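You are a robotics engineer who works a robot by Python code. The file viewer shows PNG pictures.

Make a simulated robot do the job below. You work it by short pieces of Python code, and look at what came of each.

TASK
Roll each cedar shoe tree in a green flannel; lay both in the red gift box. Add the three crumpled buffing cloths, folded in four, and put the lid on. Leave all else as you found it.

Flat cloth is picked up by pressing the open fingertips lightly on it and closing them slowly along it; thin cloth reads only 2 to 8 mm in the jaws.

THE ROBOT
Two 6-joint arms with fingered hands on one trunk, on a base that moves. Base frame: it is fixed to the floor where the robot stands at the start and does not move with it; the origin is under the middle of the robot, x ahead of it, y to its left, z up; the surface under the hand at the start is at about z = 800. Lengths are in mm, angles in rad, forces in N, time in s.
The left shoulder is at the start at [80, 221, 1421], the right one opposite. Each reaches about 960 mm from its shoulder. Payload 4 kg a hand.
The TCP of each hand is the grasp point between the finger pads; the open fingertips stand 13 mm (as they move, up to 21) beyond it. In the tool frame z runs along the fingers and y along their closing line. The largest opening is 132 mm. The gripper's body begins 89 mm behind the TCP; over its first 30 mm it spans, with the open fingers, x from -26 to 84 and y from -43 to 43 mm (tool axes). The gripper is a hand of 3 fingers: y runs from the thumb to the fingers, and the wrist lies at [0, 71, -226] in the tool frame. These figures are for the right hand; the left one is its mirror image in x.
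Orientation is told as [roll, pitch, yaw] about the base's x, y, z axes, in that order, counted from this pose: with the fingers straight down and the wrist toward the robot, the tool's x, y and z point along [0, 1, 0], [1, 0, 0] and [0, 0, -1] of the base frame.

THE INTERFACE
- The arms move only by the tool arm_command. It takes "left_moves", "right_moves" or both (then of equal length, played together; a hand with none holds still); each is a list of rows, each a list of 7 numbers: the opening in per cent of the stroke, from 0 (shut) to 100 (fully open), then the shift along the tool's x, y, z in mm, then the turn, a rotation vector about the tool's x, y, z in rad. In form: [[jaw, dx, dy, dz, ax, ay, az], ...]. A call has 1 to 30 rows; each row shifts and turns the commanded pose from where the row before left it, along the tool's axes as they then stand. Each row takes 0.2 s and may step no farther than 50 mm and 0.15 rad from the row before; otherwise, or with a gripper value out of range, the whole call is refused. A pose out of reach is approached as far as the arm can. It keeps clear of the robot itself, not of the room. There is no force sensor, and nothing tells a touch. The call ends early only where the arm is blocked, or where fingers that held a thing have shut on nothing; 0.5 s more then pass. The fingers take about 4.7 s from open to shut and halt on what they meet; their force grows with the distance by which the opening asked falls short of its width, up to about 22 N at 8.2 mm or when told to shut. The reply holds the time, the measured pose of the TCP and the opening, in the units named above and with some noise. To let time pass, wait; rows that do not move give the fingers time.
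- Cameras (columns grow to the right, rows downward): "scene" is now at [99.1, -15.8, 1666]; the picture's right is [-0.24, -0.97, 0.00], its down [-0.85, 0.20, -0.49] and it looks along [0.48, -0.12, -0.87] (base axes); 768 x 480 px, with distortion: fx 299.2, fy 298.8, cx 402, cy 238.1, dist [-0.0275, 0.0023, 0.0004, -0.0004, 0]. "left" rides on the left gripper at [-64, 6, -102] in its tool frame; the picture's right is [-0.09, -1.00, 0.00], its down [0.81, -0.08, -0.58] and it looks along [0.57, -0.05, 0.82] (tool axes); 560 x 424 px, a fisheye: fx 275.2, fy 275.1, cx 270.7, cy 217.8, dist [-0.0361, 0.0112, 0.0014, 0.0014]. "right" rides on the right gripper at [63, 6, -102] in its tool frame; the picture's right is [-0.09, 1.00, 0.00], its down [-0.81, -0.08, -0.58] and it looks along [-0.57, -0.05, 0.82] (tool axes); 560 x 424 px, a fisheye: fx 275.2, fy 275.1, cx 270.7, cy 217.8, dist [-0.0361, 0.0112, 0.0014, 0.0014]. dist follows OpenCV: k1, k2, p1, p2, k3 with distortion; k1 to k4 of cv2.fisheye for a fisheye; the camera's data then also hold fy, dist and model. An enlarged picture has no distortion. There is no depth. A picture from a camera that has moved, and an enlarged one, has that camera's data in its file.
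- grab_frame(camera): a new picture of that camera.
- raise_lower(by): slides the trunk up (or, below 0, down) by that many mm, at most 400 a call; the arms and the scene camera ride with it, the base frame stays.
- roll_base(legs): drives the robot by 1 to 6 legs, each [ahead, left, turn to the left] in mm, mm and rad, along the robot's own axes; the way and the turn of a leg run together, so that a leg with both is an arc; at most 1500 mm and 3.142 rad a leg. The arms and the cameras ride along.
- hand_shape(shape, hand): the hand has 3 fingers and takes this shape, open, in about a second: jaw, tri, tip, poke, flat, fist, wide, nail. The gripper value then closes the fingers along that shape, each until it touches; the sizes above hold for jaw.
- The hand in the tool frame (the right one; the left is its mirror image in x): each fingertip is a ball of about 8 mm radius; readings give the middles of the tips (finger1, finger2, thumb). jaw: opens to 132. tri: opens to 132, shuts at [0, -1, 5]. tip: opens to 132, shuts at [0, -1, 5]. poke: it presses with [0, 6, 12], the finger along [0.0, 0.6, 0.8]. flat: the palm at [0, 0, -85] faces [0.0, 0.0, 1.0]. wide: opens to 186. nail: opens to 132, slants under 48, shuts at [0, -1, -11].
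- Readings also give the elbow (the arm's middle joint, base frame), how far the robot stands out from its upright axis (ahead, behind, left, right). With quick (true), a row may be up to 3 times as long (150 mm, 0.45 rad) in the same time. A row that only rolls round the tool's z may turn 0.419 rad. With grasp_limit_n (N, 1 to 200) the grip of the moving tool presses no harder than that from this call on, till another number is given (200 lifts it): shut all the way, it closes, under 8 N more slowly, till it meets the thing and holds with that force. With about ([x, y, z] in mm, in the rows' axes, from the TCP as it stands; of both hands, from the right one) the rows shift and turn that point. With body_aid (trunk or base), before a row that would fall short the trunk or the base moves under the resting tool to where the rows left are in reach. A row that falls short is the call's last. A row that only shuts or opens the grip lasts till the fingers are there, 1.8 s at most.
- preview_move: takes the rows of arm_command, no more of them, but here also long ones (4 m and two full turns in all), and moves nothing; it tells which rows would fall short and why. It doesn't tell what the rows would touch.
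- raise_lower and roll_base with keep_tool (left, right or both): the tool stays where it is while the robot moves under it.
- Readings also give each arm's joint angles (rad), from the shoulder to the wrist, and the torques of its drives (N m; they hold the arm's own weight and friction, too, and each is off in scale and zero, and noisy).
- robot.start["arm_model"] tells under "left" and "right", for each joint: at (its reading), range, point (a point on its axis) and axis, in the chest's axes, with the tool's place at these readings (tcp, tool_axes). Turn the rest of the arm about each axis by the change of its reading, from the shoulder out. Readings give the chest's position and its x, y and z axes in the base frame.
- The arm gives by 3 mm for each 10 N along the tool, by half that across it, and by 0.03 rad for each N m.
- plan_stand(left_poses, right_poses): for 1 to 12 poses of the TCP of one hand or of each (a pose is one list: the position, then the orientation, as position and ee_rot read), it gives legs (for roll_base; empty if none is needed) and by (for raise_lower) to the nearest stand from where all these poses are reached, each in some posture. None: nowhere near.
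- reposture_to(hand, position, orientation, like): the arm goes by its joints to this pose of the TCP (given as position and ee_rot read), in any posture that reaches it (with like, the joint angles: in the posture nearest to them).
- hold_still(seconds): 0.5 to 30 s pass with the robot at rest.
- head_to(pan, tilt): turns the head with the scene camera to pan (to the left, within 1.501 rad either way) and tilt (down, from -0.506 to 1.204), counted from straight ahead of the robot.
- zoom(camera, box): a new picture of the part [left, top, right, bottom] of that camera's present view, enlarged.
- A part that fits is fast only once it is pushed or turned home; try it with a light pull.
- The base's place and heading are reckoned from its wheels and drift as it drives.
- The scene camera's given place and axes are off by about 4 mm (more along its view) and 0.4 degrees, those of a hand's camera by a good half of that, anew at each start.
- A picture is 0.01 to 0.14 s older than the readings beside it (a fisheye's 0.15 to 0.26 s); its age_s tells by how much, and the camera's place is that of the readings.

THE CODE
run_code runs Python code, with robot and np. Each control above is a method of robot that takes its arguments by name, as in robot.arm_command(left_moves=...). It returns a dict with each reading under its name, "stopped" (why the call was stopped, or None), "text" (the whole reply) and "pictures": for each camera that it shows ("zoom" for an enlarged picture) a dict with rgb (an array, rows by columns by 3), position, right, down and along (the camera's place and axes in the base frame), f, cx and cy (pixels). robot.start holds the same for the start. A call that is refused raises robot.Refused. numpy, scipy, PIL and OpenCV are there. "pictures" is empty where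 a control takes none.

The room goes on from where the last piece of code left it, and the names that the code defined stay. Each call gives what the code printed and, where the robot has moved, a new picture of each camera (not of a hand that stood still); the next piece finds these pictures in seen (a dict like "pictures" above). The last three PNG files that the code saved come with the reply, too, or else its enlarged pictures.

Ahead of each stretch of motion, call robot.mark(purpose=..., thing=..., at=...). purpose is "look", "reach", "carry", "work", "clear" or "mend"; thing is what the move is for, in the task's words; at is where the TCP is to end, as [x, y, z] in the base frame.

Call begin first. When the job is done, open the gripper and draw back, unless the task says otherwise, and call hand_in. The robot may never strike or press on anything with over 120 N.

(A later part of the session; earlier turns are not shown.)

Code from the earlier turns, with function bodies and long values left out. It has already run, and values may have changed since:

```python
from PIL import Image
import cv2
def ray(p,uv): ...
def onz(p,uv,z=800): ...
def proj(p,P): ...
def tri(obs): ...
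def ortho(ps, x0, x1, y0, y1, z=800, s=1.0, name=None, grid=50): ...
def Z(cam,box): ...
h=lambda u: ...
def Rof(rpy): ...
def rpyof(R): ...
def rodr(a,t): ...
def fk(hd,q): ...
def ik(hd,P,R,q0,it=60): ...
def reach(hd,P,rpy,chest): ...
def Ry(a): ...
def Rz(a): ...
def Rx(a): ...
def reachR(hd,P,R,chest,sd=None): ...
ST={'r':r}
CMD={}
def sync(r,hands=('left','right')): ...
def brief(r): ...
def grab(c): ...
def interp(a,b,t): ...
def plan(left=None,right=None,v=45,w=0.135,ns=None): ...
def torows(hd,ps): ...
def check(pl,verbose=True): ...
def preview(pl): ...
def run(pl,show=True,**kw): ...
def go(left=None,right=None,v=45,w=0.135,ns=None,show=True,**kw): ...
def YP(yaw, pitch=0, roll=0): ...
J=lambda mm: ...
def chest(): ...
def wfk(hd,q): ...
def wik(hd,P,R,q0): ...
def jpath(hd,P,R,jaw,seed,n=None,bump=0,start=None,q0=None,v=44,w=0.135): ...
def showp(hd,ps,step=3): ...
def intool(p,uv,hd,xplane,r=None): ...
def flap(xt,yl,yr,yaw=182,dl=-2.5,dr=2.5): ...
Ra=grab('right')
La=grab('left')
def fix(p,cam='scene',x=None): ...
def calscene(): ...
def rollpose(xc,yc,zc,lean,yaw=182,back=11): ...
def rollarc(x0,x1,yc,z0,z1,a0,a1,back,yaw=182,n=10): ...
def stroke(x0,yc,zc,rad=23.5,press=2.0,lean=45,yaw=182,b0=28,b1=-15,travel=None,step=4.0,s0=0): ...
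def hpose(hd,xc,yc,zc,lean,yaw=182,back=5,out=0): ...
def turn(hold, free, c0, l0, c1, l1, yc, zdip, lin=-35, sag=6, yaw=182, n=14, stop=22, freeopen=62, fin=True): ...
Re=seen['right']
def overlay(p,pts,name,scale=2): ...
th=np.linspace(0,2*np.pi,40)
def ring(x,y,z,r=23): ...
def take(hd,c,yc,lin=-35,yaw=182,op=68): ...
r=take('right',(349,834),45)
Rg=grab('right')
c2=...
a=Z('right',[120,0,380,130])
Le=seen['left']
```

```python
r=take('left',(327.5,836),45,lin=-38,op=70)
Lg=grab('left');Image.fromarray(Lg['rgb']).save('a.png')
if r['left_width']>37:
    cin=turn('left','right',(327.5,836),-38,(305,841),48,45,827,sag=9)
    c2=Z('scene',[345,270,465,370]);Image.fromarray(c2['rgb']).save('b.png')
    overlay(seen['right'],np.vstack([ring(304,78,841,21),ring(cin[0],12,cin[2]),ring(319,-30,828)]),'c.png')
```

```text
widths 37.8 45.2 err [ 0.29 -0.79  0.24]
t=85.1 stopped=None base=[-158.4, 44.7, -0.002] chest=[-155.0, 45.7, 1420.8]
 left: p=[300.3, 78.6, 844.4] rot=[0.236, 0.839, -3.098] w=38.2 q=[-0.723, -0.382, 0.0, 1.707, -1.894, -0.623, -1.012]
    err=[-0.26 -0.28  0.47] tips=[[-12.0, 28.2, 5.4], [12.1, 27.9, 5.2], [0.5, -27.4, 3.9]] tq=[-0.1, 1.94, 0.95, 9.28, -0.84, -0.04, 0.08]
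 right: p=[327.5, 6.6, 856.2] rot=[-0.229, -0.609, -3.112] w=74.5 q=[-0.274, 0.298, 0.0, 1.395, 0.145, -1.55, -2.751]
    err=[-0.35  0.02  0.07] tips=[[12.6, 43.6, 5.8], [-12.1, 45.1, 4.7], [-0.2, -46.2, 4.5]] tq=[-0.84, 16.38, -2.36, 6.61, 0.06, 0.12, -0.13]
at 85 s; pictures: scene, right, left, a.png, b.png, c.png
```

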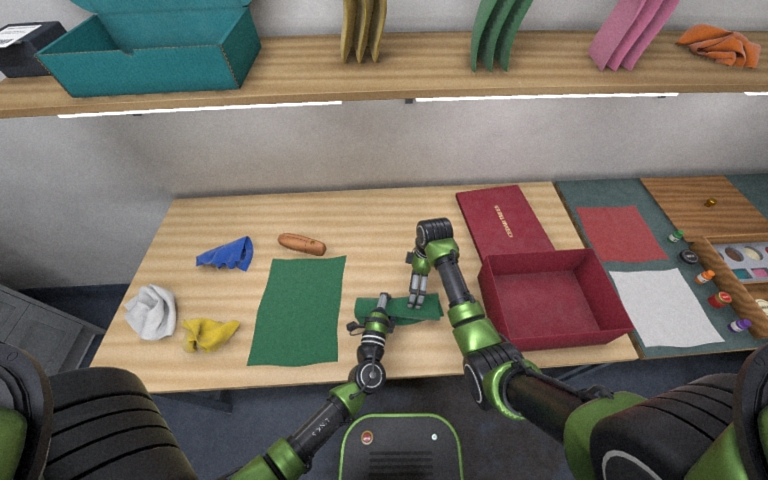

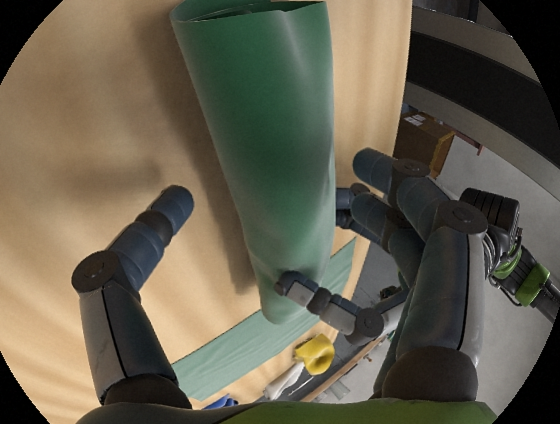

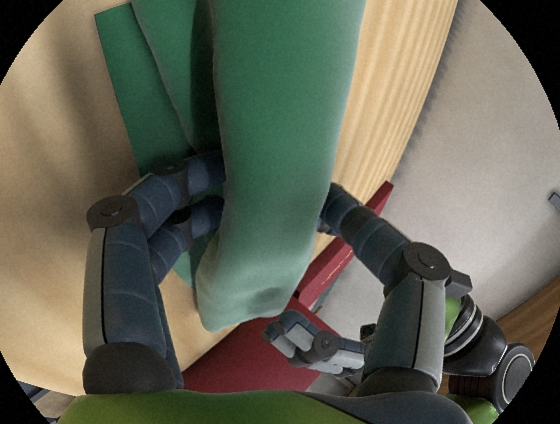

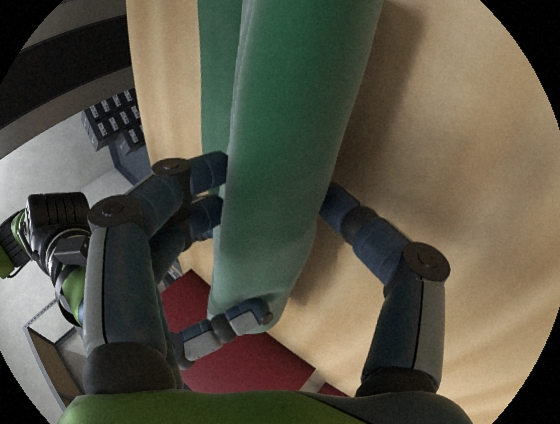

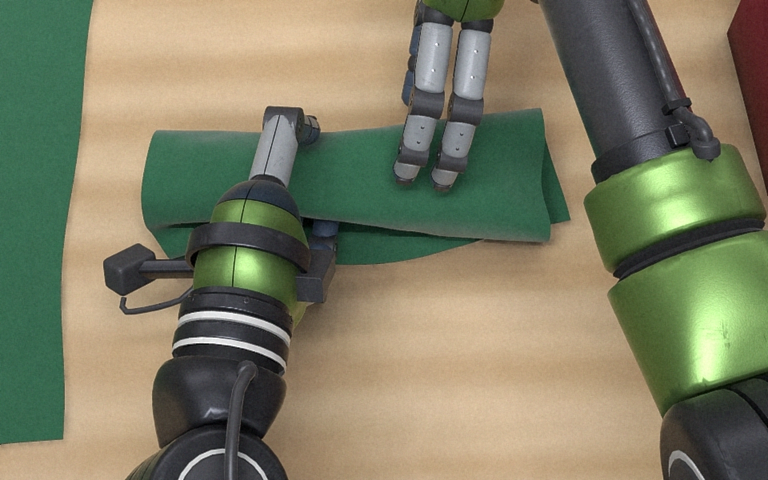

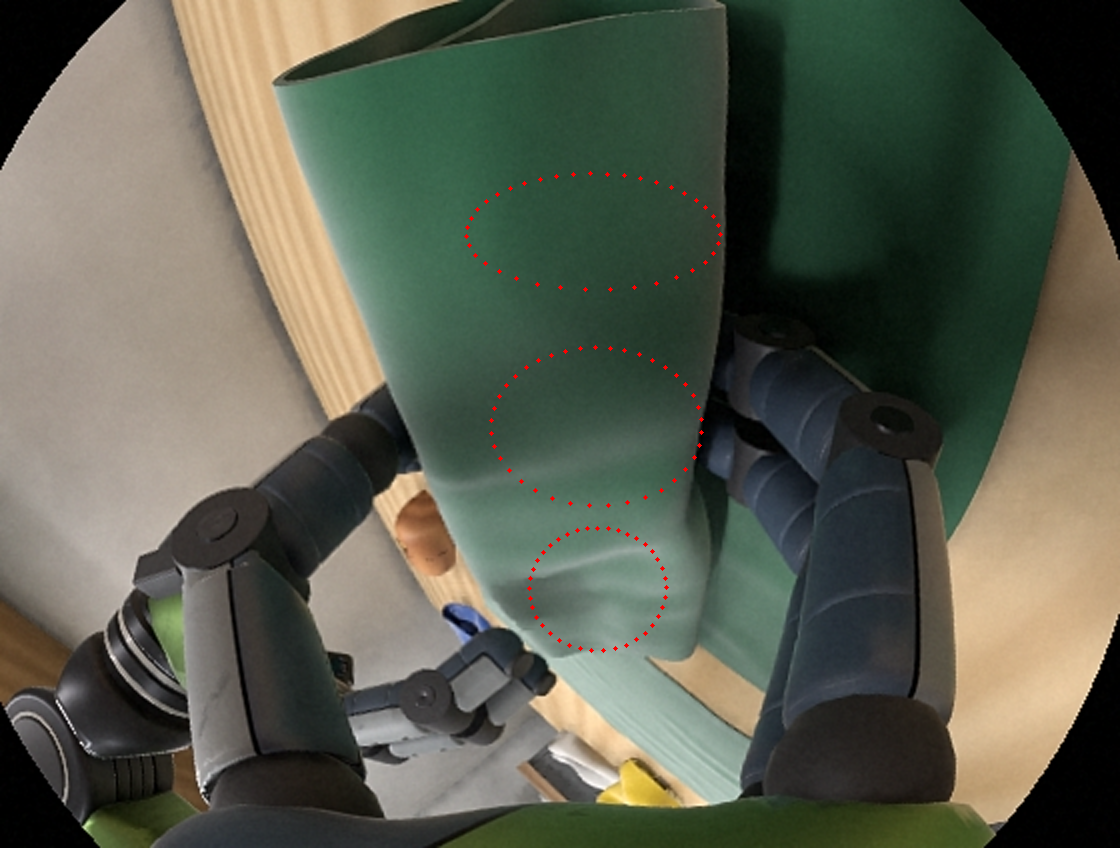

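```python
overlay(seen['right'],np.vstack([ring(304,78,841,21),ring(cin[0],12,cin[2]),ring(319,-30,828)]),'c.png')
r=take('right',(310,836),45,lin=-36,op=70)
Rg=grab('right');Image.fromarray(Rg['rgb']).save('a.png')
```

```text
widths 39.0 45.2 err [ 1.54 -1.1   1.55]
at 88 s; pictures: scene, right, c.png, a.png
```

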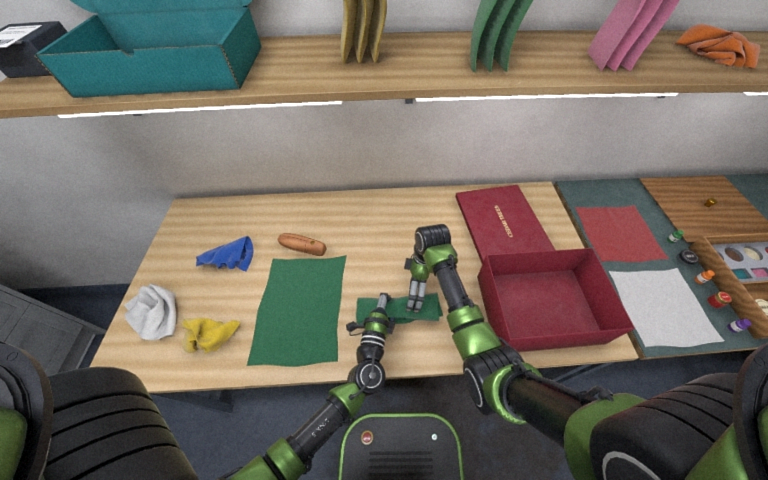

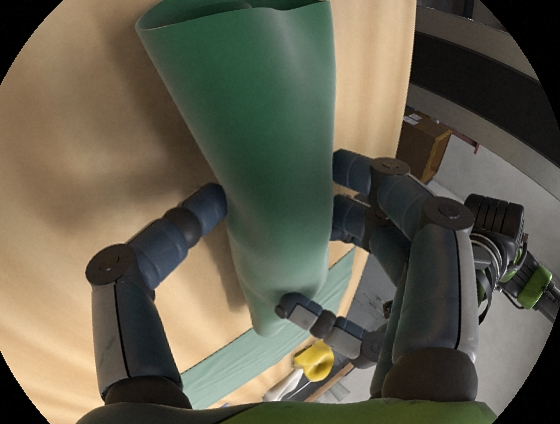

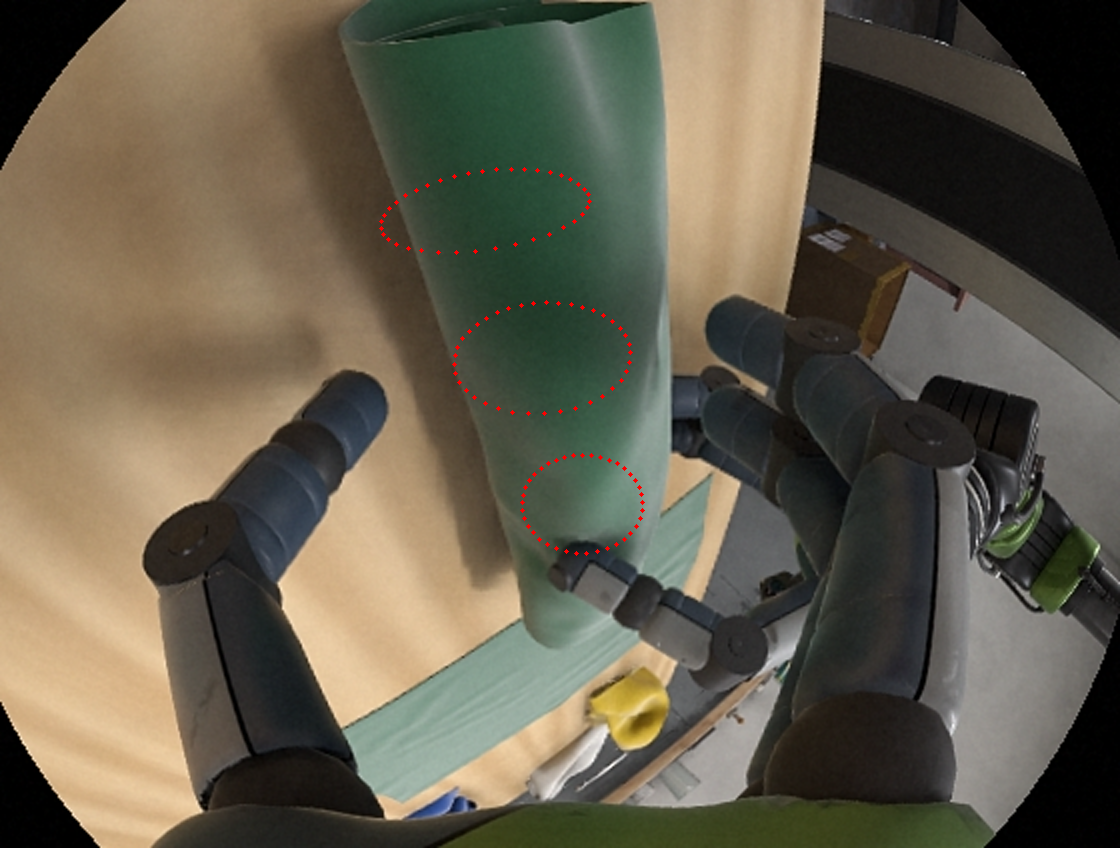

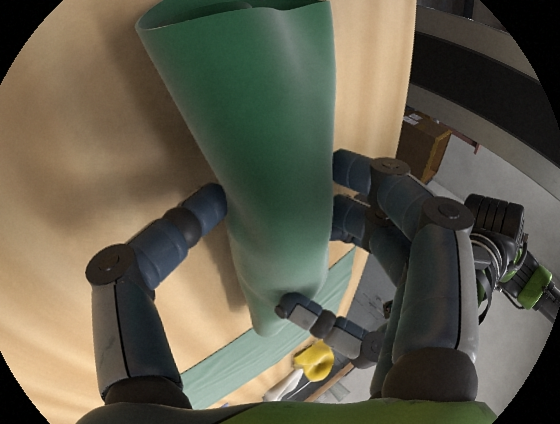

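```python
robot.mark(purpose='work',thing='roll the right shoe tree in its flannel',at=[288,12,829])
f=CMD['left']
go(left=[(None,None,J(60))],show=False)
H=[(None,None,None)]+[(*hpose('right',x,45,z,l,back=4.5),None) for x,z,l in [(303,830,-20),(296,826,-3),(289,825.5,14)]]
F=[(f[0]-35*f[1][:,2],None,J(66)),([275,130,895],YP(184,42,13),None),([290,190,905],YP(190,30,8),J(50)),([310,245,905],YP(196,18,0),J(30))]
r=go(left=F,right=H,v=[15,30,30,30],ns=[0,3,3,3])
c2=Z('scene',[345,270,465,370])
```

```text
t=92.4 stopped=None base=[-158.4, 44.7, -0.002] chest=[-156.5, 45.5, 1420.9]
 left: p=[309.2, 245.1, 905.8] rot=[0.005, 0.316, -2.859] w=30.8 q=[-0.225, -0.318, 0.0, 2.131, -0.536, -0.934, -2.513]
    err=[-0.8  0.1  0.8] tips=[[-11.8, 22.8, 5.1], [12.8, 23.6, 5.0], [-0.4, -22.3, 3.7]] tq=[-0.11, 3.22, 0.92, 9.21, -0.49, 0.91, 0.04]
 right: p=[289.9, 10.8, 832.6] rot=[-0.229, 0.244, -3.114] w=46.0 q=[-0.49, -0.272, 0.0, 1.894, -0.325, -0.695, -2.475]
    err=[ 0.77 -0.17  2.85] tips=[[12.1, 30.6, 5.2], [-11.5, 29.8, 4.8], [0.4, -33.2, 3.7]] tq=[-0.88, 2.94, -2.22, 4.52, 0.04, 0.03, -0.16]
at 92 s; pictures: scene, right, left, 130_zoom.png
```

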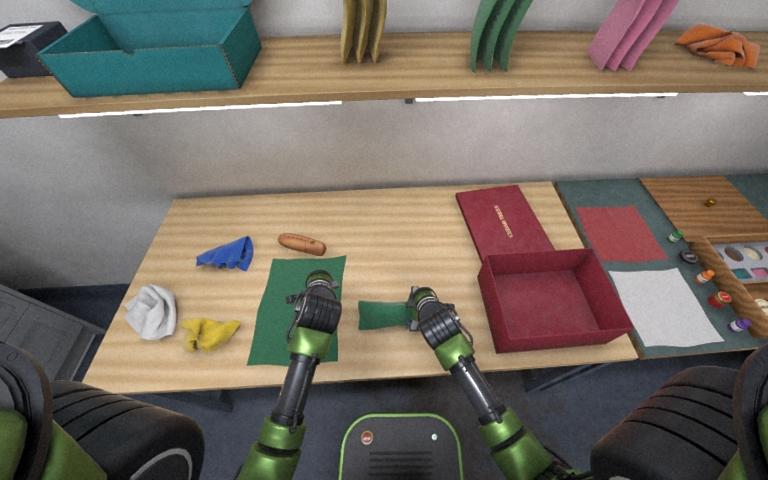

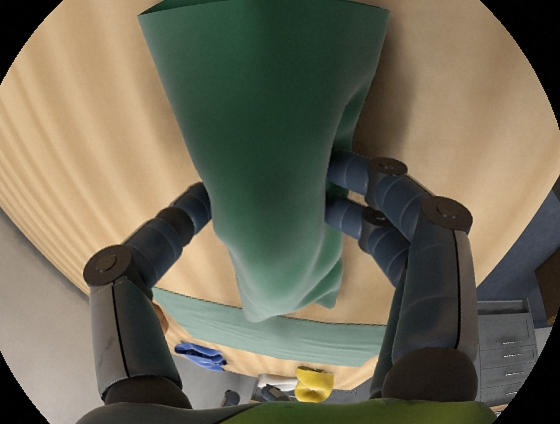

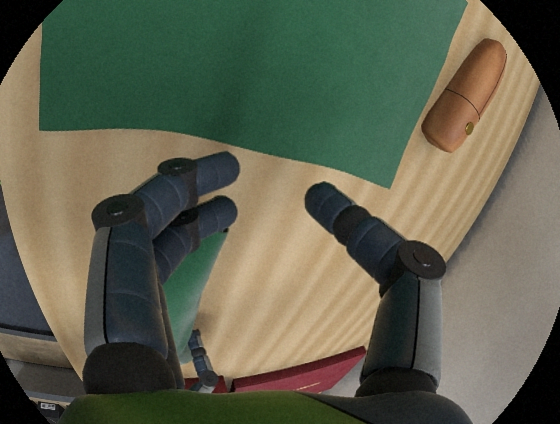

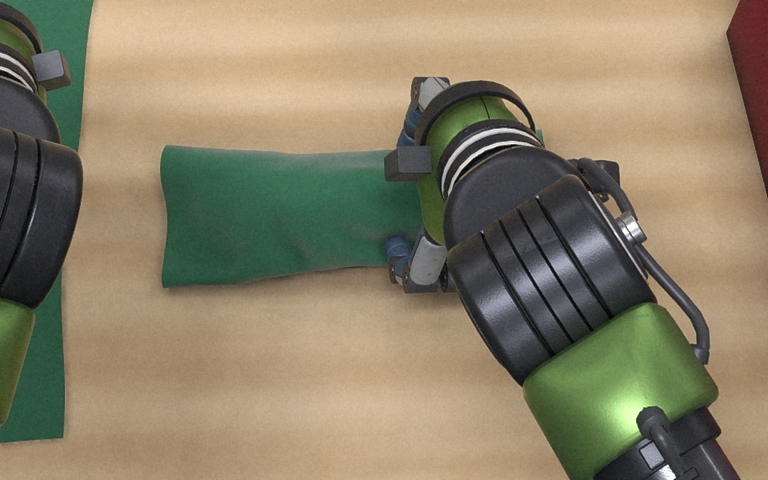

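```python
robot.mark(purpose='clear',thing='right shoe tree rolled in its flannel',at=[330,20,900])
f=CMD['right']
go(right=[(f[0]+[0,0,2.5],None,J(66)),(None,None,None)],show=False)
r=go(right=[(f[0]-45*f[1][:,2],None,J(72)),([345,25,905],YP(178,8,-4),J(80))],v=[18,30])
c2=Z('scene',[345,270,465,370])
```

```text
t=95.7 stopped=None base=[-158.5, 44.7, -0.002] chest=[-155.6, 45.9, 1420.9]
 left: p=[309.3, 244.8, 905.0] rot=[0.002, 0.318, -2.861] w=28.5 q=[-0.23, -0.318, 0.0, 2.131, -0.543, -0.934, -2.508]
    err=[-0.7 -0.2  0. ] tips=[[-11.6, 24.2, 5.5], [11.4, 22.8, 6.8], [-0.9, -24.0, 4.9]] tq=[0.04, 2.31, 1.04, 9.71, -0.52, 0.92, 0.02]
 right: p=[345.3, 25.2, 904.8] rot=[-0.07, 0.14, 3.102] w=79.6 q=[-0.534, -0.009, 0.0, 1.904, -0.403, -1.15, -2.525]
    err=[ 0.3  0.2 -0.2] tips=[[12.3, 47.8, 4.1], [-11.7, 49.0, 5.9], [0.2, -48.6, 3.9]] tq=[0.53, 11.64, -2.4, 6.92, -0.25, 0.7, -0.15]
at 96 s; pictures: scene, right, 134_zoom.png
```

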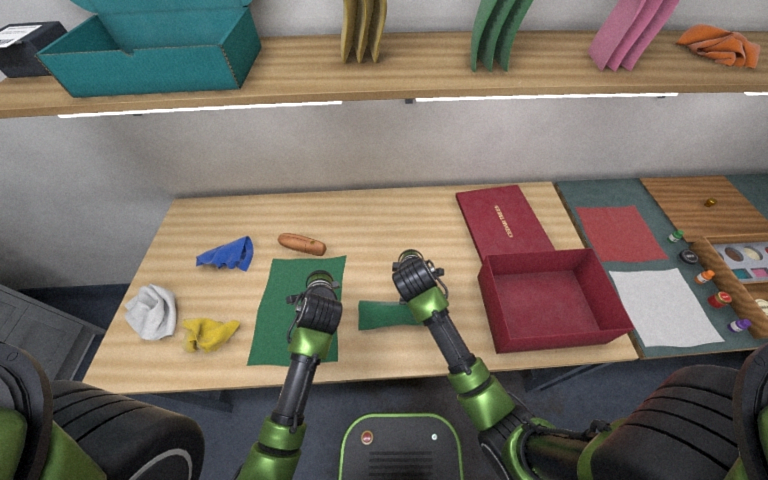

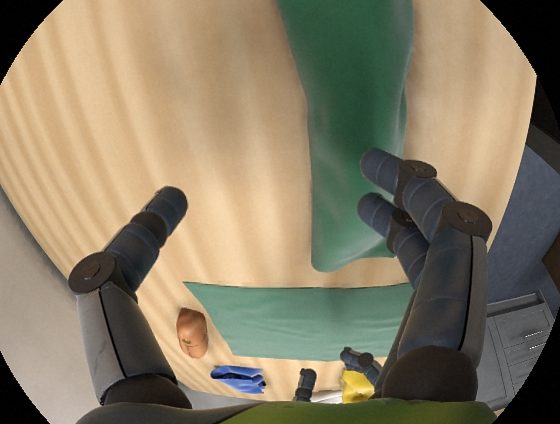

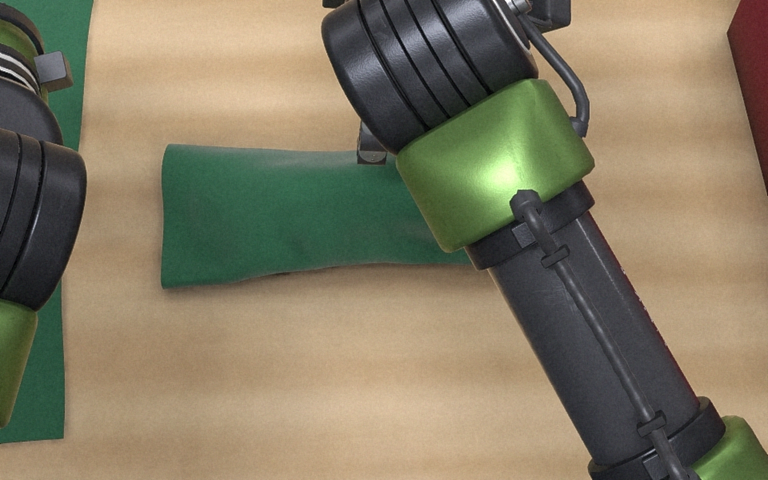

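```python
robot.mark(purpose='reach',thing='left cedar shoe tree',at=[545,388,826])
r=robot.roll_base(legs=[[0,306,0]]);sync(r);brief(r)
sc4=grab('scene');Zs=Z('scene',[330,215,470,375]);Zs2=Z('scene',[330,215,450,275])
ortho([fix(Zs),fix(Zs2)],100,650,150,550,z=801,s=1.6,name='o1.png')
ortho([fix(Zs2)],450,650,250,550,z=822,s=2.5,name='o2.png');
```

```text
t=98.0 stopped=None base=[-156.3, 349.2, 0.0] chest=[-156.5, 348.0, 1420.9]
 left: p=[309.2, 546.1, 906.0] rot=[0.003, 0.316, -2.864] w=28.5 q=[-0.229, -0.318, 0.0, 2.133, -0.538, -0.935, -2.512]
    err=[0. 0. 0.] tips=[[-11.6, 24.2, 5.5], [11.4, 22.8, 6.8], [-0.9, -24.0, 4.9]] tq=[0.24, 2.42, 0.89, 9.44, -0.47, 0.96, -0.02]
 right: p=[344.4, 326.4, 904.1] rot=[-0.072, 0.14, 3.098] w=79.6 q=[-0.532, -0.01, 0.0, 1.902, -0.403, -1.147, -2.525]
    err=[0. 0. 0.] tips=[[12.3, 47.8, 4.1], [-11.7, 49.0, 5.9], [0.2, -48.6, 3.9]] tq=[-0.97, 11.66, -2.49, 6.45, -0.36, 0.43, -0.17]
at 98 s; pictures: scene, right, left, o1.png, o2.png
```

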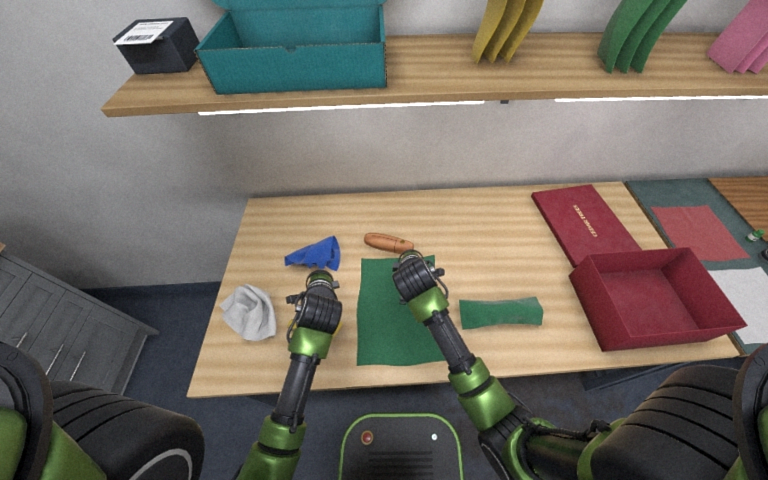

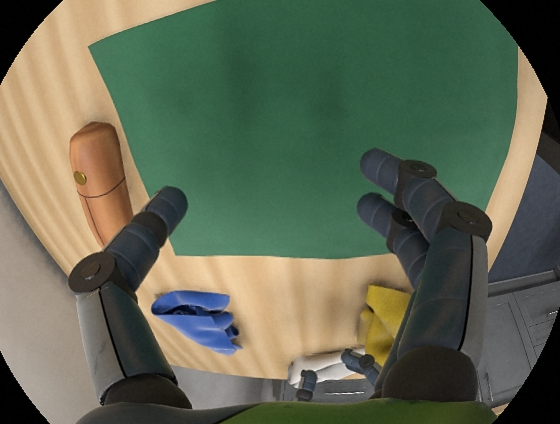

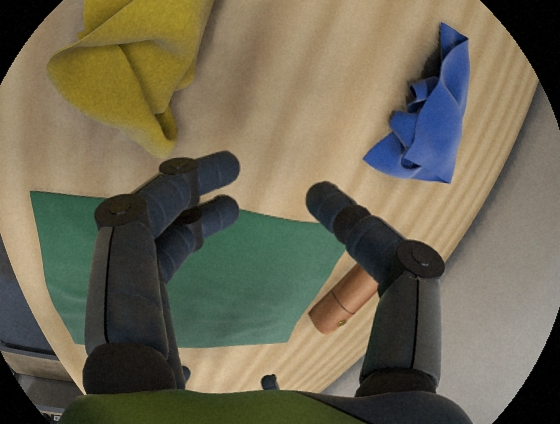

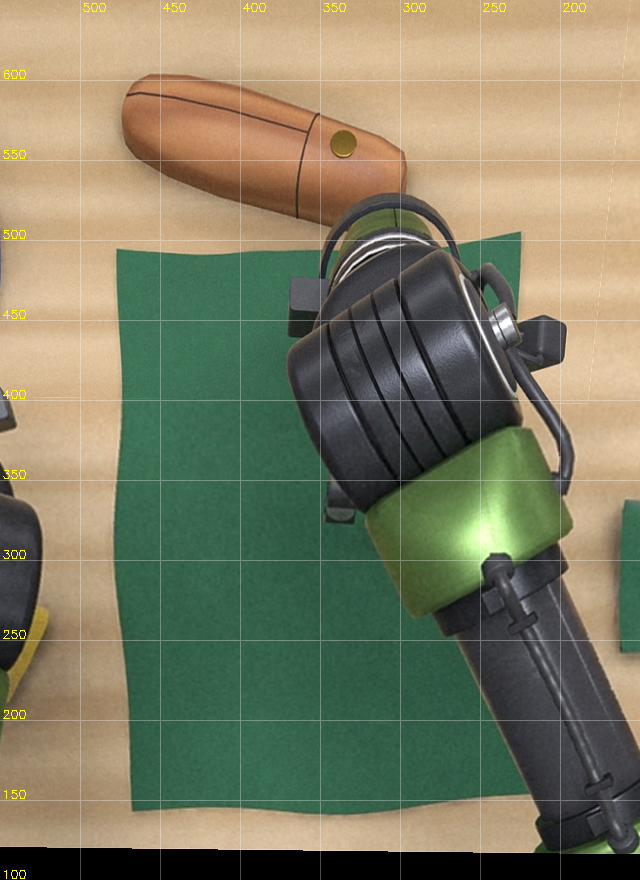

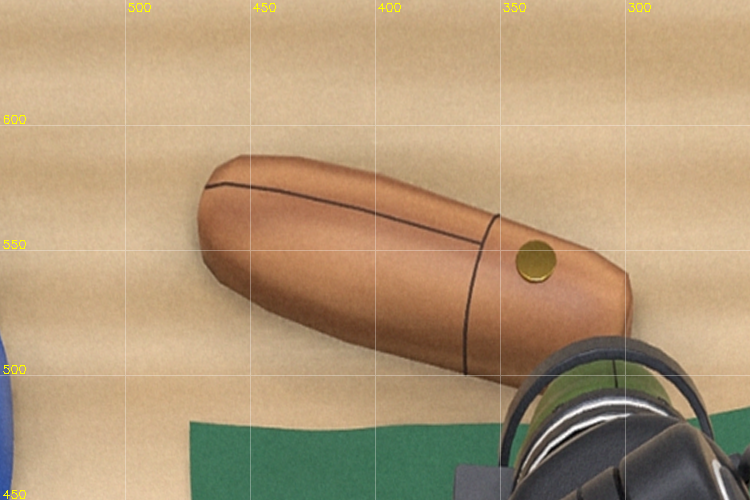

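```python
r=go(right=[([480,365,905],YP(166,5),J(80)),([535,381,880],YP(160.3,3),J(80))],v=[45,30])
Rh=grab('right')
ortho([Rh],450,650,250,550,z=822,s=2.5,name='o2.png');
```

```text
t=100.7 stopped=None base=[-156.3, 349.5, 0.0] chest=[-155.5, 351.5, 1420.9]
 left: p=[309.1, 548.4, 905.6] rot=[0.005, 0.316, -2.862] w=28.5 q=[-0.23, -0.319, 0.0, 2.135, -0.539, -0.935, -2.51]
    err=[-0.1  2.3 -0.4] tips=[[-11.6, 24.2, 5.5], [11.4, 22.8, 6.8], [-0.9, -24.0, 4.9]] tq=[0.24, 2.58, 1.02, 9.42, -0.49, 0.92, -0.01]
 right: p=[534.7, 382.8, 880.8] rot=[0.0, 0.054, 2.801] w=79.6 q=[-0.487, 0.667, 0.0, 0.88, -0.609, -1.066, -2.149]
    err=[-0.3  1.8  0.8] tips=[[12.3, 47.8, 4.1], [-11.7, 49.0, 5.9], [0.2, -48.6, 3.9]] tq=[0.44, 23.47, -2.15, 6.65, -0.4, 0.36, -0.2]
at 101 s; pictures: scene, right, o2.png
```

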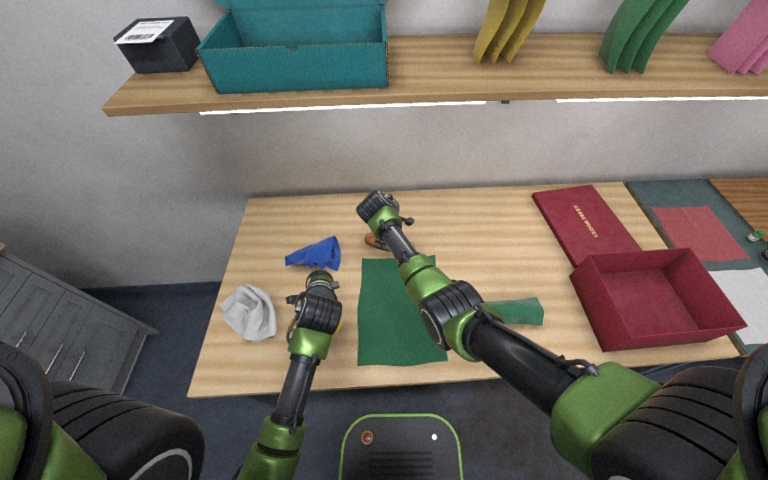

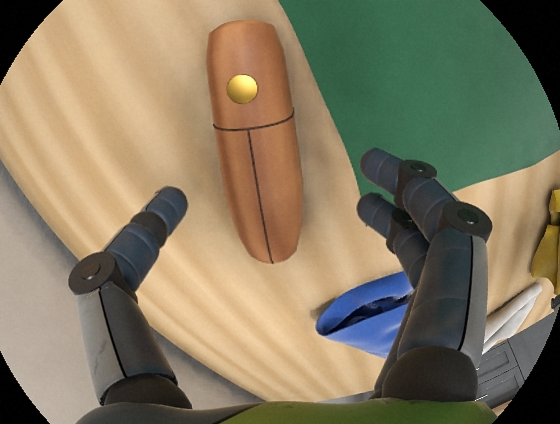

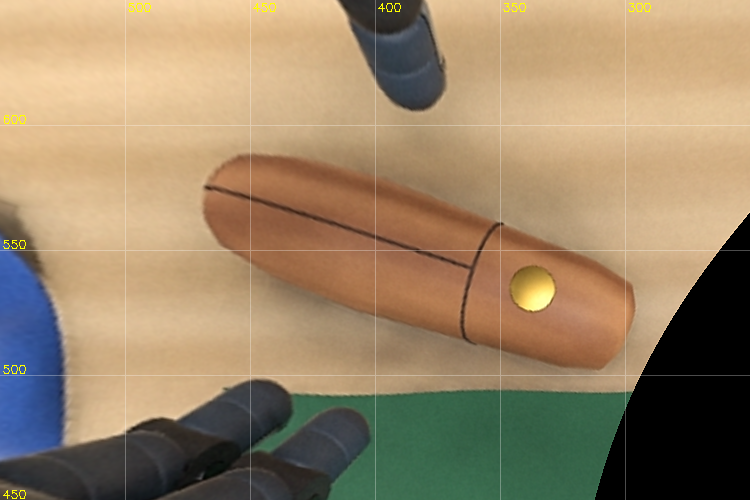

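```python
sync(ST['r'])
print(onz(Rh,(242,89),847.5))
r=go(right=[([545,383,850],YP(161.3,0),J(72)),([546,383,826],None,J(70))],v=[20,14],show=False)
r=go(right=[(None,None,J(40))],grasp_limit_n=12,show=False);print(r['right_width'])
assert r['right_width']>44
robot.mark(purpose='carry',thing='left cedar shoe tree',at=[359,350,827.5])
r=go(right=[([536,381,850],None,None),([373,353,852],YP(181.5),None),([359,350,836],None,None),([359,350,827.5],None,None)],v=[20,40,20,8],show=False)
robot.mark(purpose='clear',thing='left cedar shoe tree',at=[366,345,885])
r=go(right=[(None,None,J(64))],show=False)
robot.mark(purpose='reach',thing='left green flannel, far edge',at=[463,350,813])
r=go(right=[([364,347,882],None,None),([420,300,885],YP(182),J(40)),([464,272,845],YP(182),J(28))],
     left=[([345,525,905],YP(194,12),None),([430,460,890],YP(186,3),None),([462,427,845],YP(182),J(28))],v=[30,35,30])
La=grab('left');Ra=grab('right')
ortho([La],380,560,180,540,z=801,s=2.5,name='o1.png');ortho([Ra],380,560,180,540,z=801,s=2.5,name='o2.png');
```

```text
[529.46 335.72 847.5 ]
right row 3 short 4.3 [-0.46  0.95  0.    0.17 -0.74 -0.73 -1.9 ]
Traceback (most recent call last):
  File "code53", line 4, in <module>
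    r=go(right=[([545,383,850],YP(161.3,0),J(72)),([546,383,826],None,J(70))],v=[20,14],show=False)
  File "code11", line 67, in go
    if not check(pl,verbose=False): raise RuntimeError('unreachable')
                                    ^^^^^^^^^^^^^^^^^^^^^^^^^^^^^^^^^
RuntimeError: unreachable
at 101 s; pictures: none, as the robot has not moved
```

```python
r=go(right=[([543,383,850],YP(161.3,5),J(72)),([545.5,383,826],None,J(70))],v=[20,14],show=False)
r=go(right=[(None,None,J(40))],grasp_limit_n=12,show=False);print(r['right_width'])
assert r['right_width']>44
robot.mark(purpose='carry',thing='left cedar shoe tree',at=[359,350,827.5])
r=go(right=[([536,381,850],None,None),([373,353,852],YP(181.5,5),None),([358.5,350,836],None,None),([358.5,350,827.5],None,None)],v=[20,40,20,8],show=False)
robot.mark(purpose='clear',thing='left cedar shoe tree',at=[366,345,885])
r=go(right=[(None,None,J(64))],show=False)
robot.mark(purpose='reach',thing='left green flannel, far edge',at=[463,350,813])
r=go(right=[([360,348,882],None,None),([420,300,885],YP(182),J(40)),([464,272,845],YP(182),J(28))],
     left=[([345,525,905],YP(194,12),None),([430,460,890],YP(186,3),None),([462,427,845],YP(182),J(28))],v=[30,35,30])
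La=grab('left');Ra=grab('right')
ortho([La],380,560,180,540,z=801,s=2.5,name='o1.png');ortho([Ra],380,560,180,540,z=801,s=2.5,name='o2.png');
```

```text
48.4
t=111.4 stopped=None base=[-156.3, 349.5, 0.0] chest=[-154.6, 350.6, 1420.9]
 left: p=[461.9, 425.4, 845.0] rot=[-0.002, -0.002, -3.11] w=26.5 q=[-0.304, 0.293, 0.0, 1.384, -0.255, -1.023, -2.744]
    err=[-0.1 -1.6  0. ] tips=[[-13.0, 21.3, 5.4], [12.1, 21.8, 5.8], [0.4, -22.5, 5.4]] tq=[-0.28, 12.69, 0.9, 8.99, -0.37, 0.88, 0.04]
 right: p=[463.4, 271.7, 845.2] rot=[-0.002, 0.002, -3.114] w=26.9 q=[-0.293, 0.295, 0.0, 1.384, -0.199, -1.004, -2.831]
    err=[-0.6 -0.3  0.2] tips=[[11.6, 21.6, 6.0], [-11.7, 22.2, 5.5], [0.6, -22.9, 4.1]] tq=[-0.94, 16.76, -2.46, 7.51, -0.22, 0.45, -0.07]
at 111 s; pictures: scene, right, left, o1.png, o2.png
```

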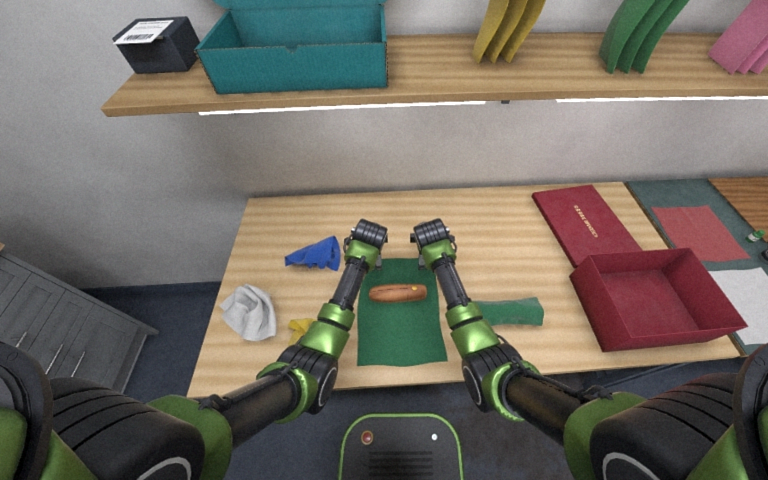

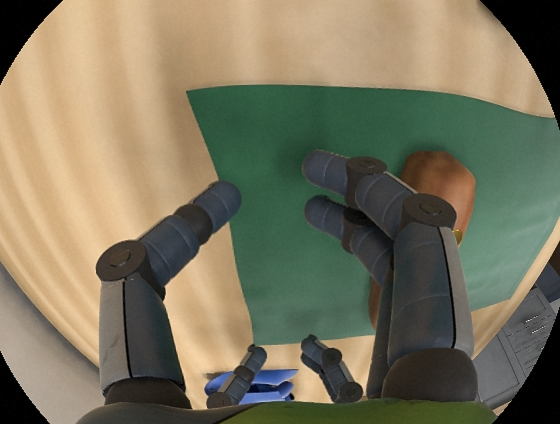

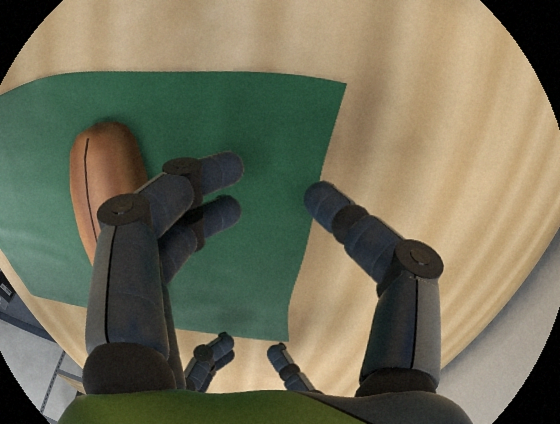

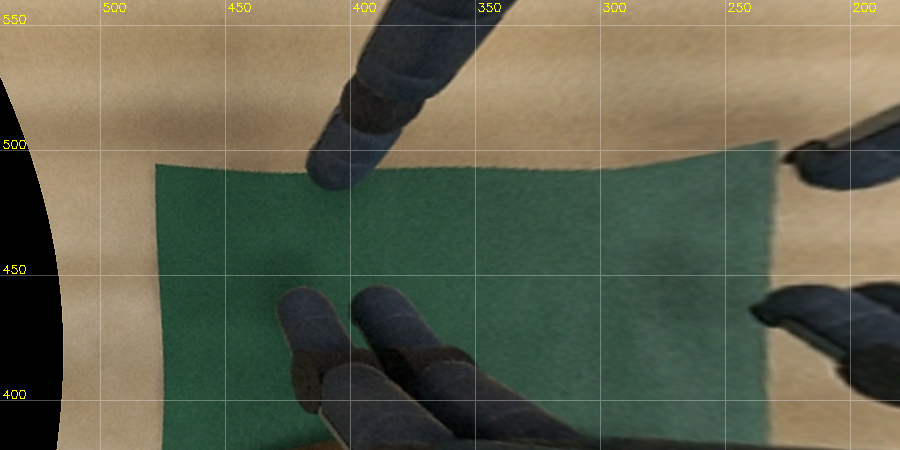

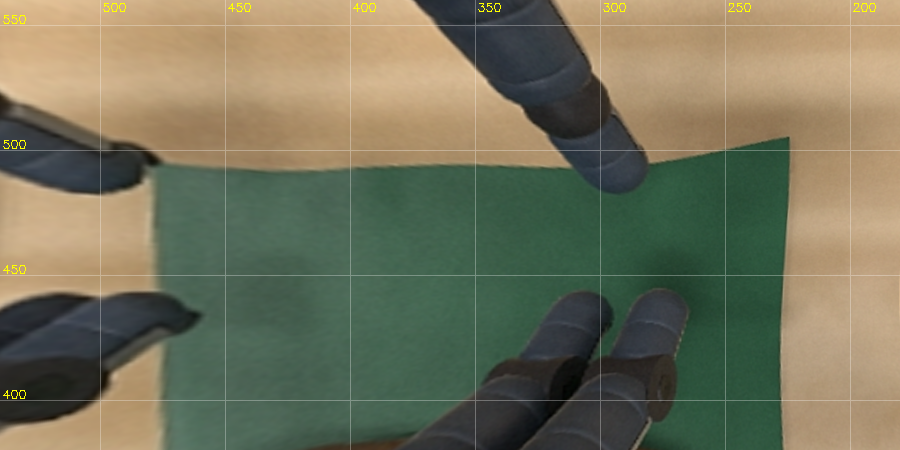

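```python
sync(ST['r'])
r=go(left=[([460,427,825],YP(182,-1),None),([460,427,817],None,None),([460,427,813],None,None)],right=[([465,272,825],YP(182,-1),None),([465,272,817],None,None),([465,272,813],None,None)],v=[15,8,4])
robot.mark(purpose='work',thing='left green flannel, pinch its edge',at=[462,350,813])
r=go(left=[(None,YP(182,-1.5),J(20)),(None,None,J(13)),(None,None,0)],right=[(None,YP(182,-1.5),J(20)),(None,None,J(13)),(None,None,0)],grasp_limit_n=20,show=False)
r=go(left=[([451,427,835],None,None)],right=[([455,272,835],None,None)],v=12)
c2=Z('scene',[345,250,465,350]);ortho([fix(c2)],280,480,180,540,z=823,s=2.5,name='o1.png');
```

```text
t=112.5 stopped=None base=[-156.3, 349.5, 0.0] chest=[-155.8, 350.6, 1421.1]
 left: p=[461.0, 427.1, 815.2] rot=[-0.002, -0.01, -3.101] w=26.5 q=[-0.3, 0.304, 0.0, 1.285, -0.271, -0.946, -2.712]
    err=[1.  0.1 2.2] tips=[[-13.0, 21.3, 5.4], [12.1, 21.8, 5.8], [0.8, -22.7, 4.0]] tq=[0.07, 10.53, 0.93, 6.31, -0.14, 0.5, 0.06]
 right: p=[465.2, 272.0, 815.6] rot=[-0.002, -0.016, -3.105] w=27.3 q=[-0.29, 0.318, 0.0, 1.267, -0.195, -0.923, -2.827]
    err=[0.2 0.  2.6] tips=[[11.6, 21.6, 6.0], [-11.7, 22.2, 5.5], [0.6, -22.9, 4.1]] tq=[0.07, 15.67, -2.31, 5.04, -0.13, 0.14, -0.07]
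t=116.4 stopped=None base=[-156.3, 349.5, 0.0] chest=[-154.5, 350.6, 1420.9]
 left: p=[451.4, 427.1, 834.8] rot=[-0.002, -0.026, -3.102] w=0.0 q=[-0.305, 0.281, 0.0, 1.381, -0.253, -1.031, -2.733]
    err=[ 0.4  0.1 -0.2] tips=[[-12.5, 2.9, 3.0], [12.7, 2.8, 3.8], [-0.5, -0.9, 0.4]] tq=[0.15, 12.18, 0.89, 9.51, -0.27, 0.73, -0.01]
 right: p=[455.1, 272.0, 835.3] rot=[0.004, -0.028, -3.105] w=0.0 q=[-0.297, 0.291, 0.0, 1.367, -0.192, -1.011, -2.838]
    err=[0.1 0.  0.3] tips=[[11.9, 4.4, 5.0], [-11.9, 3.6, 5.5], [-0.3, -3.2, 3.8]] tq=[-0.46, 16.92, -1.99, 6.96, -0.19, 0.39, -0.14]
at 116 s; pictures: scene, right, left, o1.png
```

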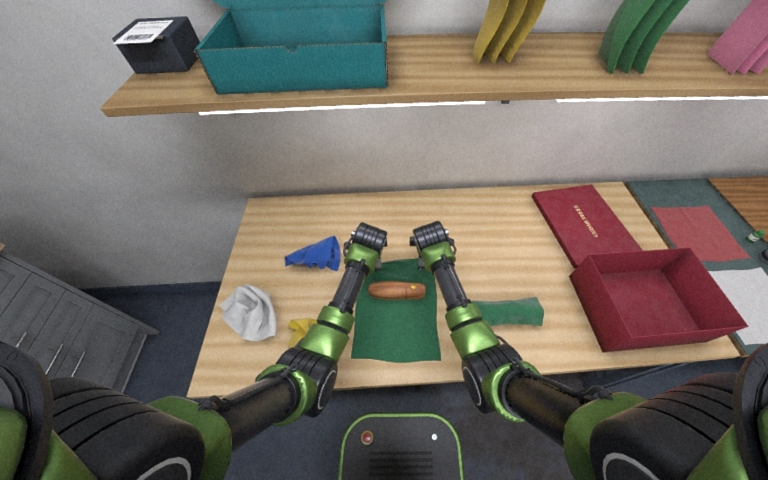

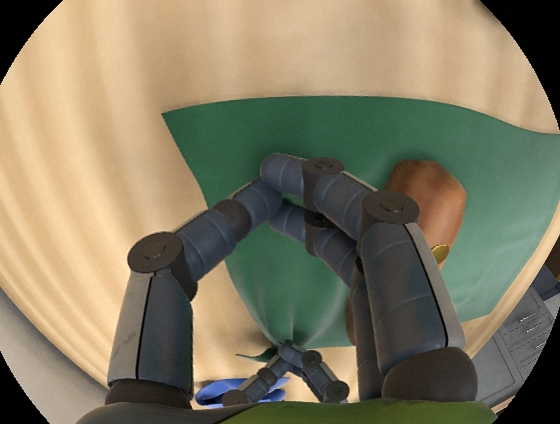

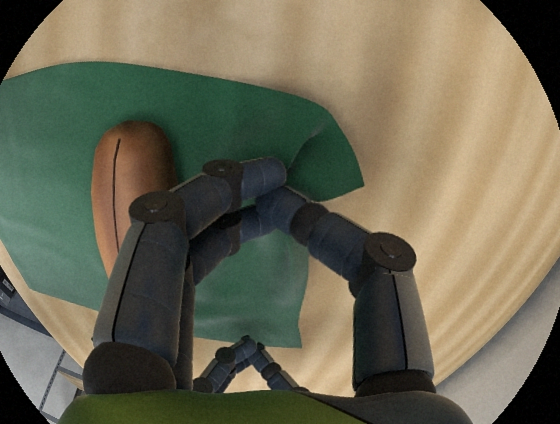

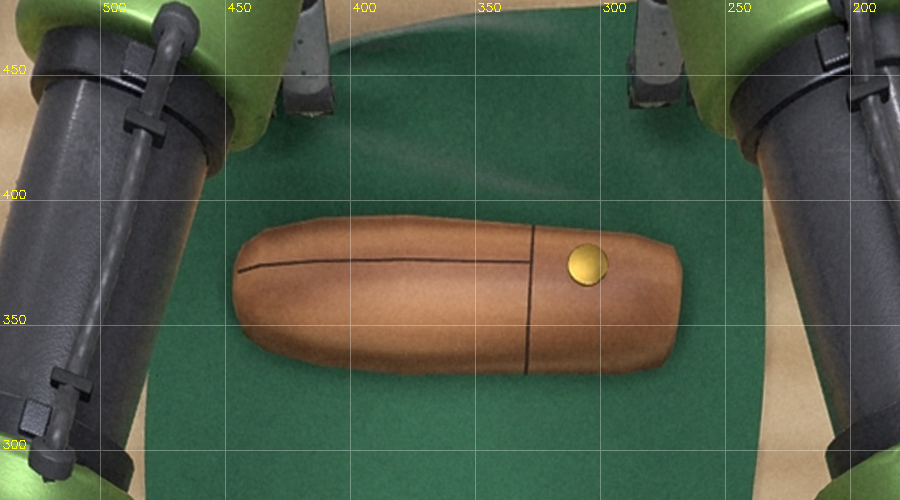

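```python
Ra=seen['right'];La=seen['left']
print('right corner',tri([(La,(301,348)),(Ra,(161,113))]))
ortho([Ra],380,560,180,540,z=802,s=2.5,name='o2.png');
a=Z('right',[160,80,380,380]);b=Z('left',[200,80,400,280])
Image.fromarray(np.hstack([a['rgb'],b['rgb']])).save('a.png')
```

```text
right corner (array([508.24, 233.6 , 798.54]), [0.8, 0.8])
at 118 s; pictures: o2.png, a.png
```

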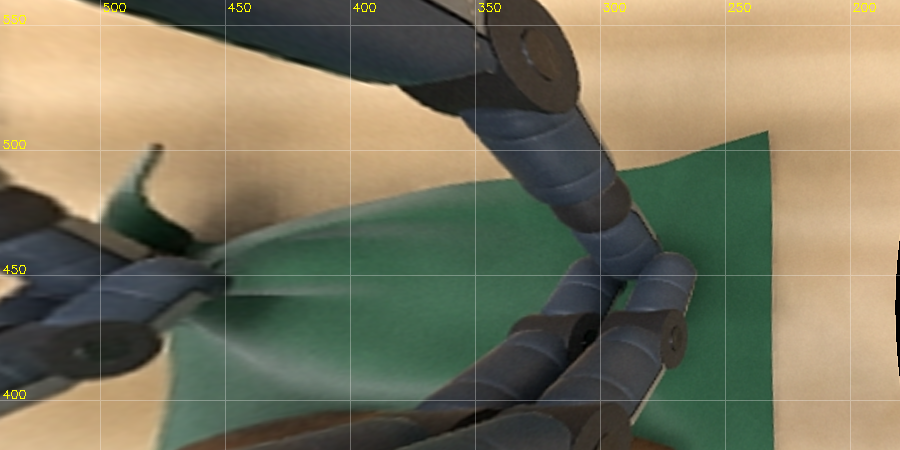

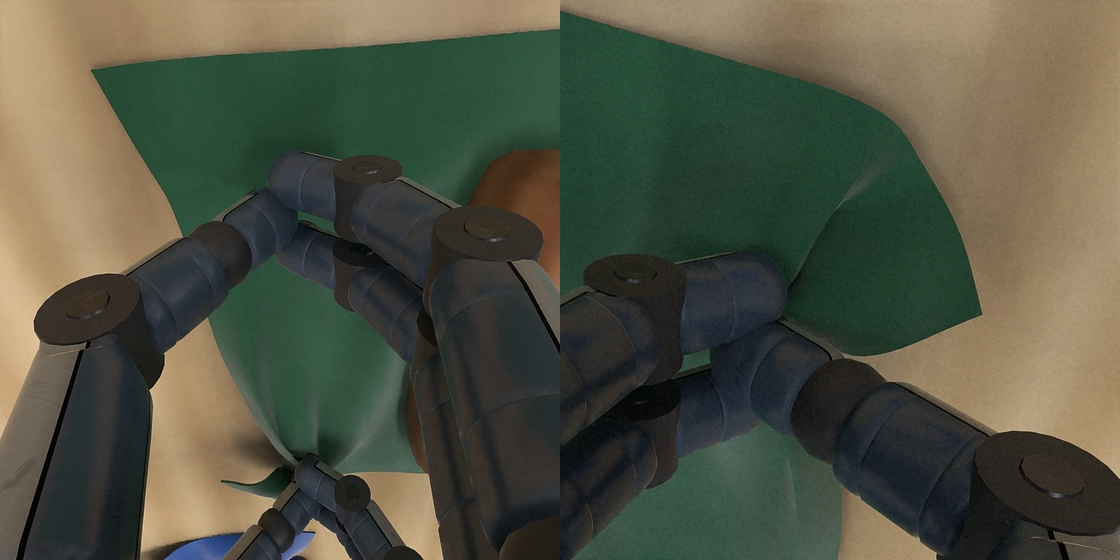

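```python
robot.mark(purpose='mend',thing='left green flannel, pinch its edge again',at=[461,272,813])
sync(ST['r'],['right'])
r=go(right=[([460,272,832],YP(182,-2.5),J(36)),([461,272,822],None,None),([461,272,817],None,None),([461,272,813],None,None)],ns=[6,2,1,1])
r=go(right=[(None,None,J(w)) for w in (31,26,21,16,12)],show=True)
r=go(right=[(None,None,0)])
```

```text
t=121.1 stopped=None base=[-156.3, 349.5, 0.0] chest=[-155.3, 350.6, 1421.0]
 left: p=[451.1, 427.0, 834.8] rot=[-0.002, -0.026, -3.102] w=0.0 q=[-0.305, 0.281, 0.0, 1.377, -0.253, -1.03, -2.733]
    err=[ 0.1  0.  -0.2] tips=[[-12.5, 2.9, 3.0], [12.7, 2.8, 3.8], [0.1, 0.3, 0.4]] tq=[0.23, 12.59, 1.0, 8.94, -0.27, 0.81, 0.0]
 right: p=[461.8, 272.5, 815.8] rot=[-0.005, -0.04, -3.105] w=36.7 q=[-0.288, 0.323, 0.0, 1.265, -0.182, -0.951, -2.834]
    err=[0.8 0.5 2.8] tips=[[11.6, 26.5, 5.4], [-11.4, 25.9, 4.5], [0.1, -25.8, 4.0]] tq=[-0.19, 13.65, -2.46, 4.12, -0.02, 0.08, -0.13]
t=123.7 stopped=None base=[-156.4, 349.5, 0.0] chest=[-154.6, 350.6, 1420.9]
 left: p=[451.2, 427.0, 834.7] rot=[-0.002, -0.026, -3.102] w=0.0 q=[-0.305, 0.281, 0.0, 1.379, -0.253, -1.03, -2.733]
    err=[ 0.2  0.  -0.3] tips=[[-12.5, 2.9, 3.0], [12.7, 2.8, 3.8], [0.1, 0.3, 0.4]] tq=[0.24, 12.37, 1.07, 9.0, -0.32, 0.84, 0.01]
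 right: p=[460.5, 272.5, 812.8] rot=[-0.005, -0.047, -3.105] w=9.8 q=[-0.288, 0.323, 0.0, 1.26, -0.178, -0.951, -2.834]
    err=[-0.5  0.5 -0.2] tips=[[12.2, 7.6, 2.6], [-11.4, 8.5, 3.9], [-0.2, -5.7, 1.5]] tq=[0.14, 17.68, -2.46, 6.84, -0.18, 0.32, -0.12]
t=124.4 stopped=None base=[-156.3, 349.5, 0.0] chest=[-154.7, 350.6, 1420.9]
 left: p=[451.2, 427.0, 834.7] rot=[-0.002, -0.026, -3.102] w=0.0 q=[-0.305, 0.281, 0.0, 1.379, -0.253, -1.03, -2.733]
    err=[ 0.2  0.  -0.3] tips=[[-12.5, 2.9, 3.0], [12.7, 2.8, 3.8], [0.1, 0.3, 0.4]] tq=[0.01, 12.29, 0.84, 9.32, -0.35, 0.76, -0.01]
 right: p=[460.4, 272.5, 812.9] rot=[-0.005, -0.047, -3.105] w=6.6 q=[-0.288, 0.323, 0.0, 1.26, -0.18, -0.951, -2.834]
    err=[-0.6  0.5 -0.1] tips=[[11.8, 6.6, 2.8], [-11.7, 4.5, 2.7], [-0.2, -5.3, 1.1]] tq=[-0.02, 17.65, -2.41, 6.42, -0.26, 0.43, -0.18]
at 124 s; pictures: scene, right
```

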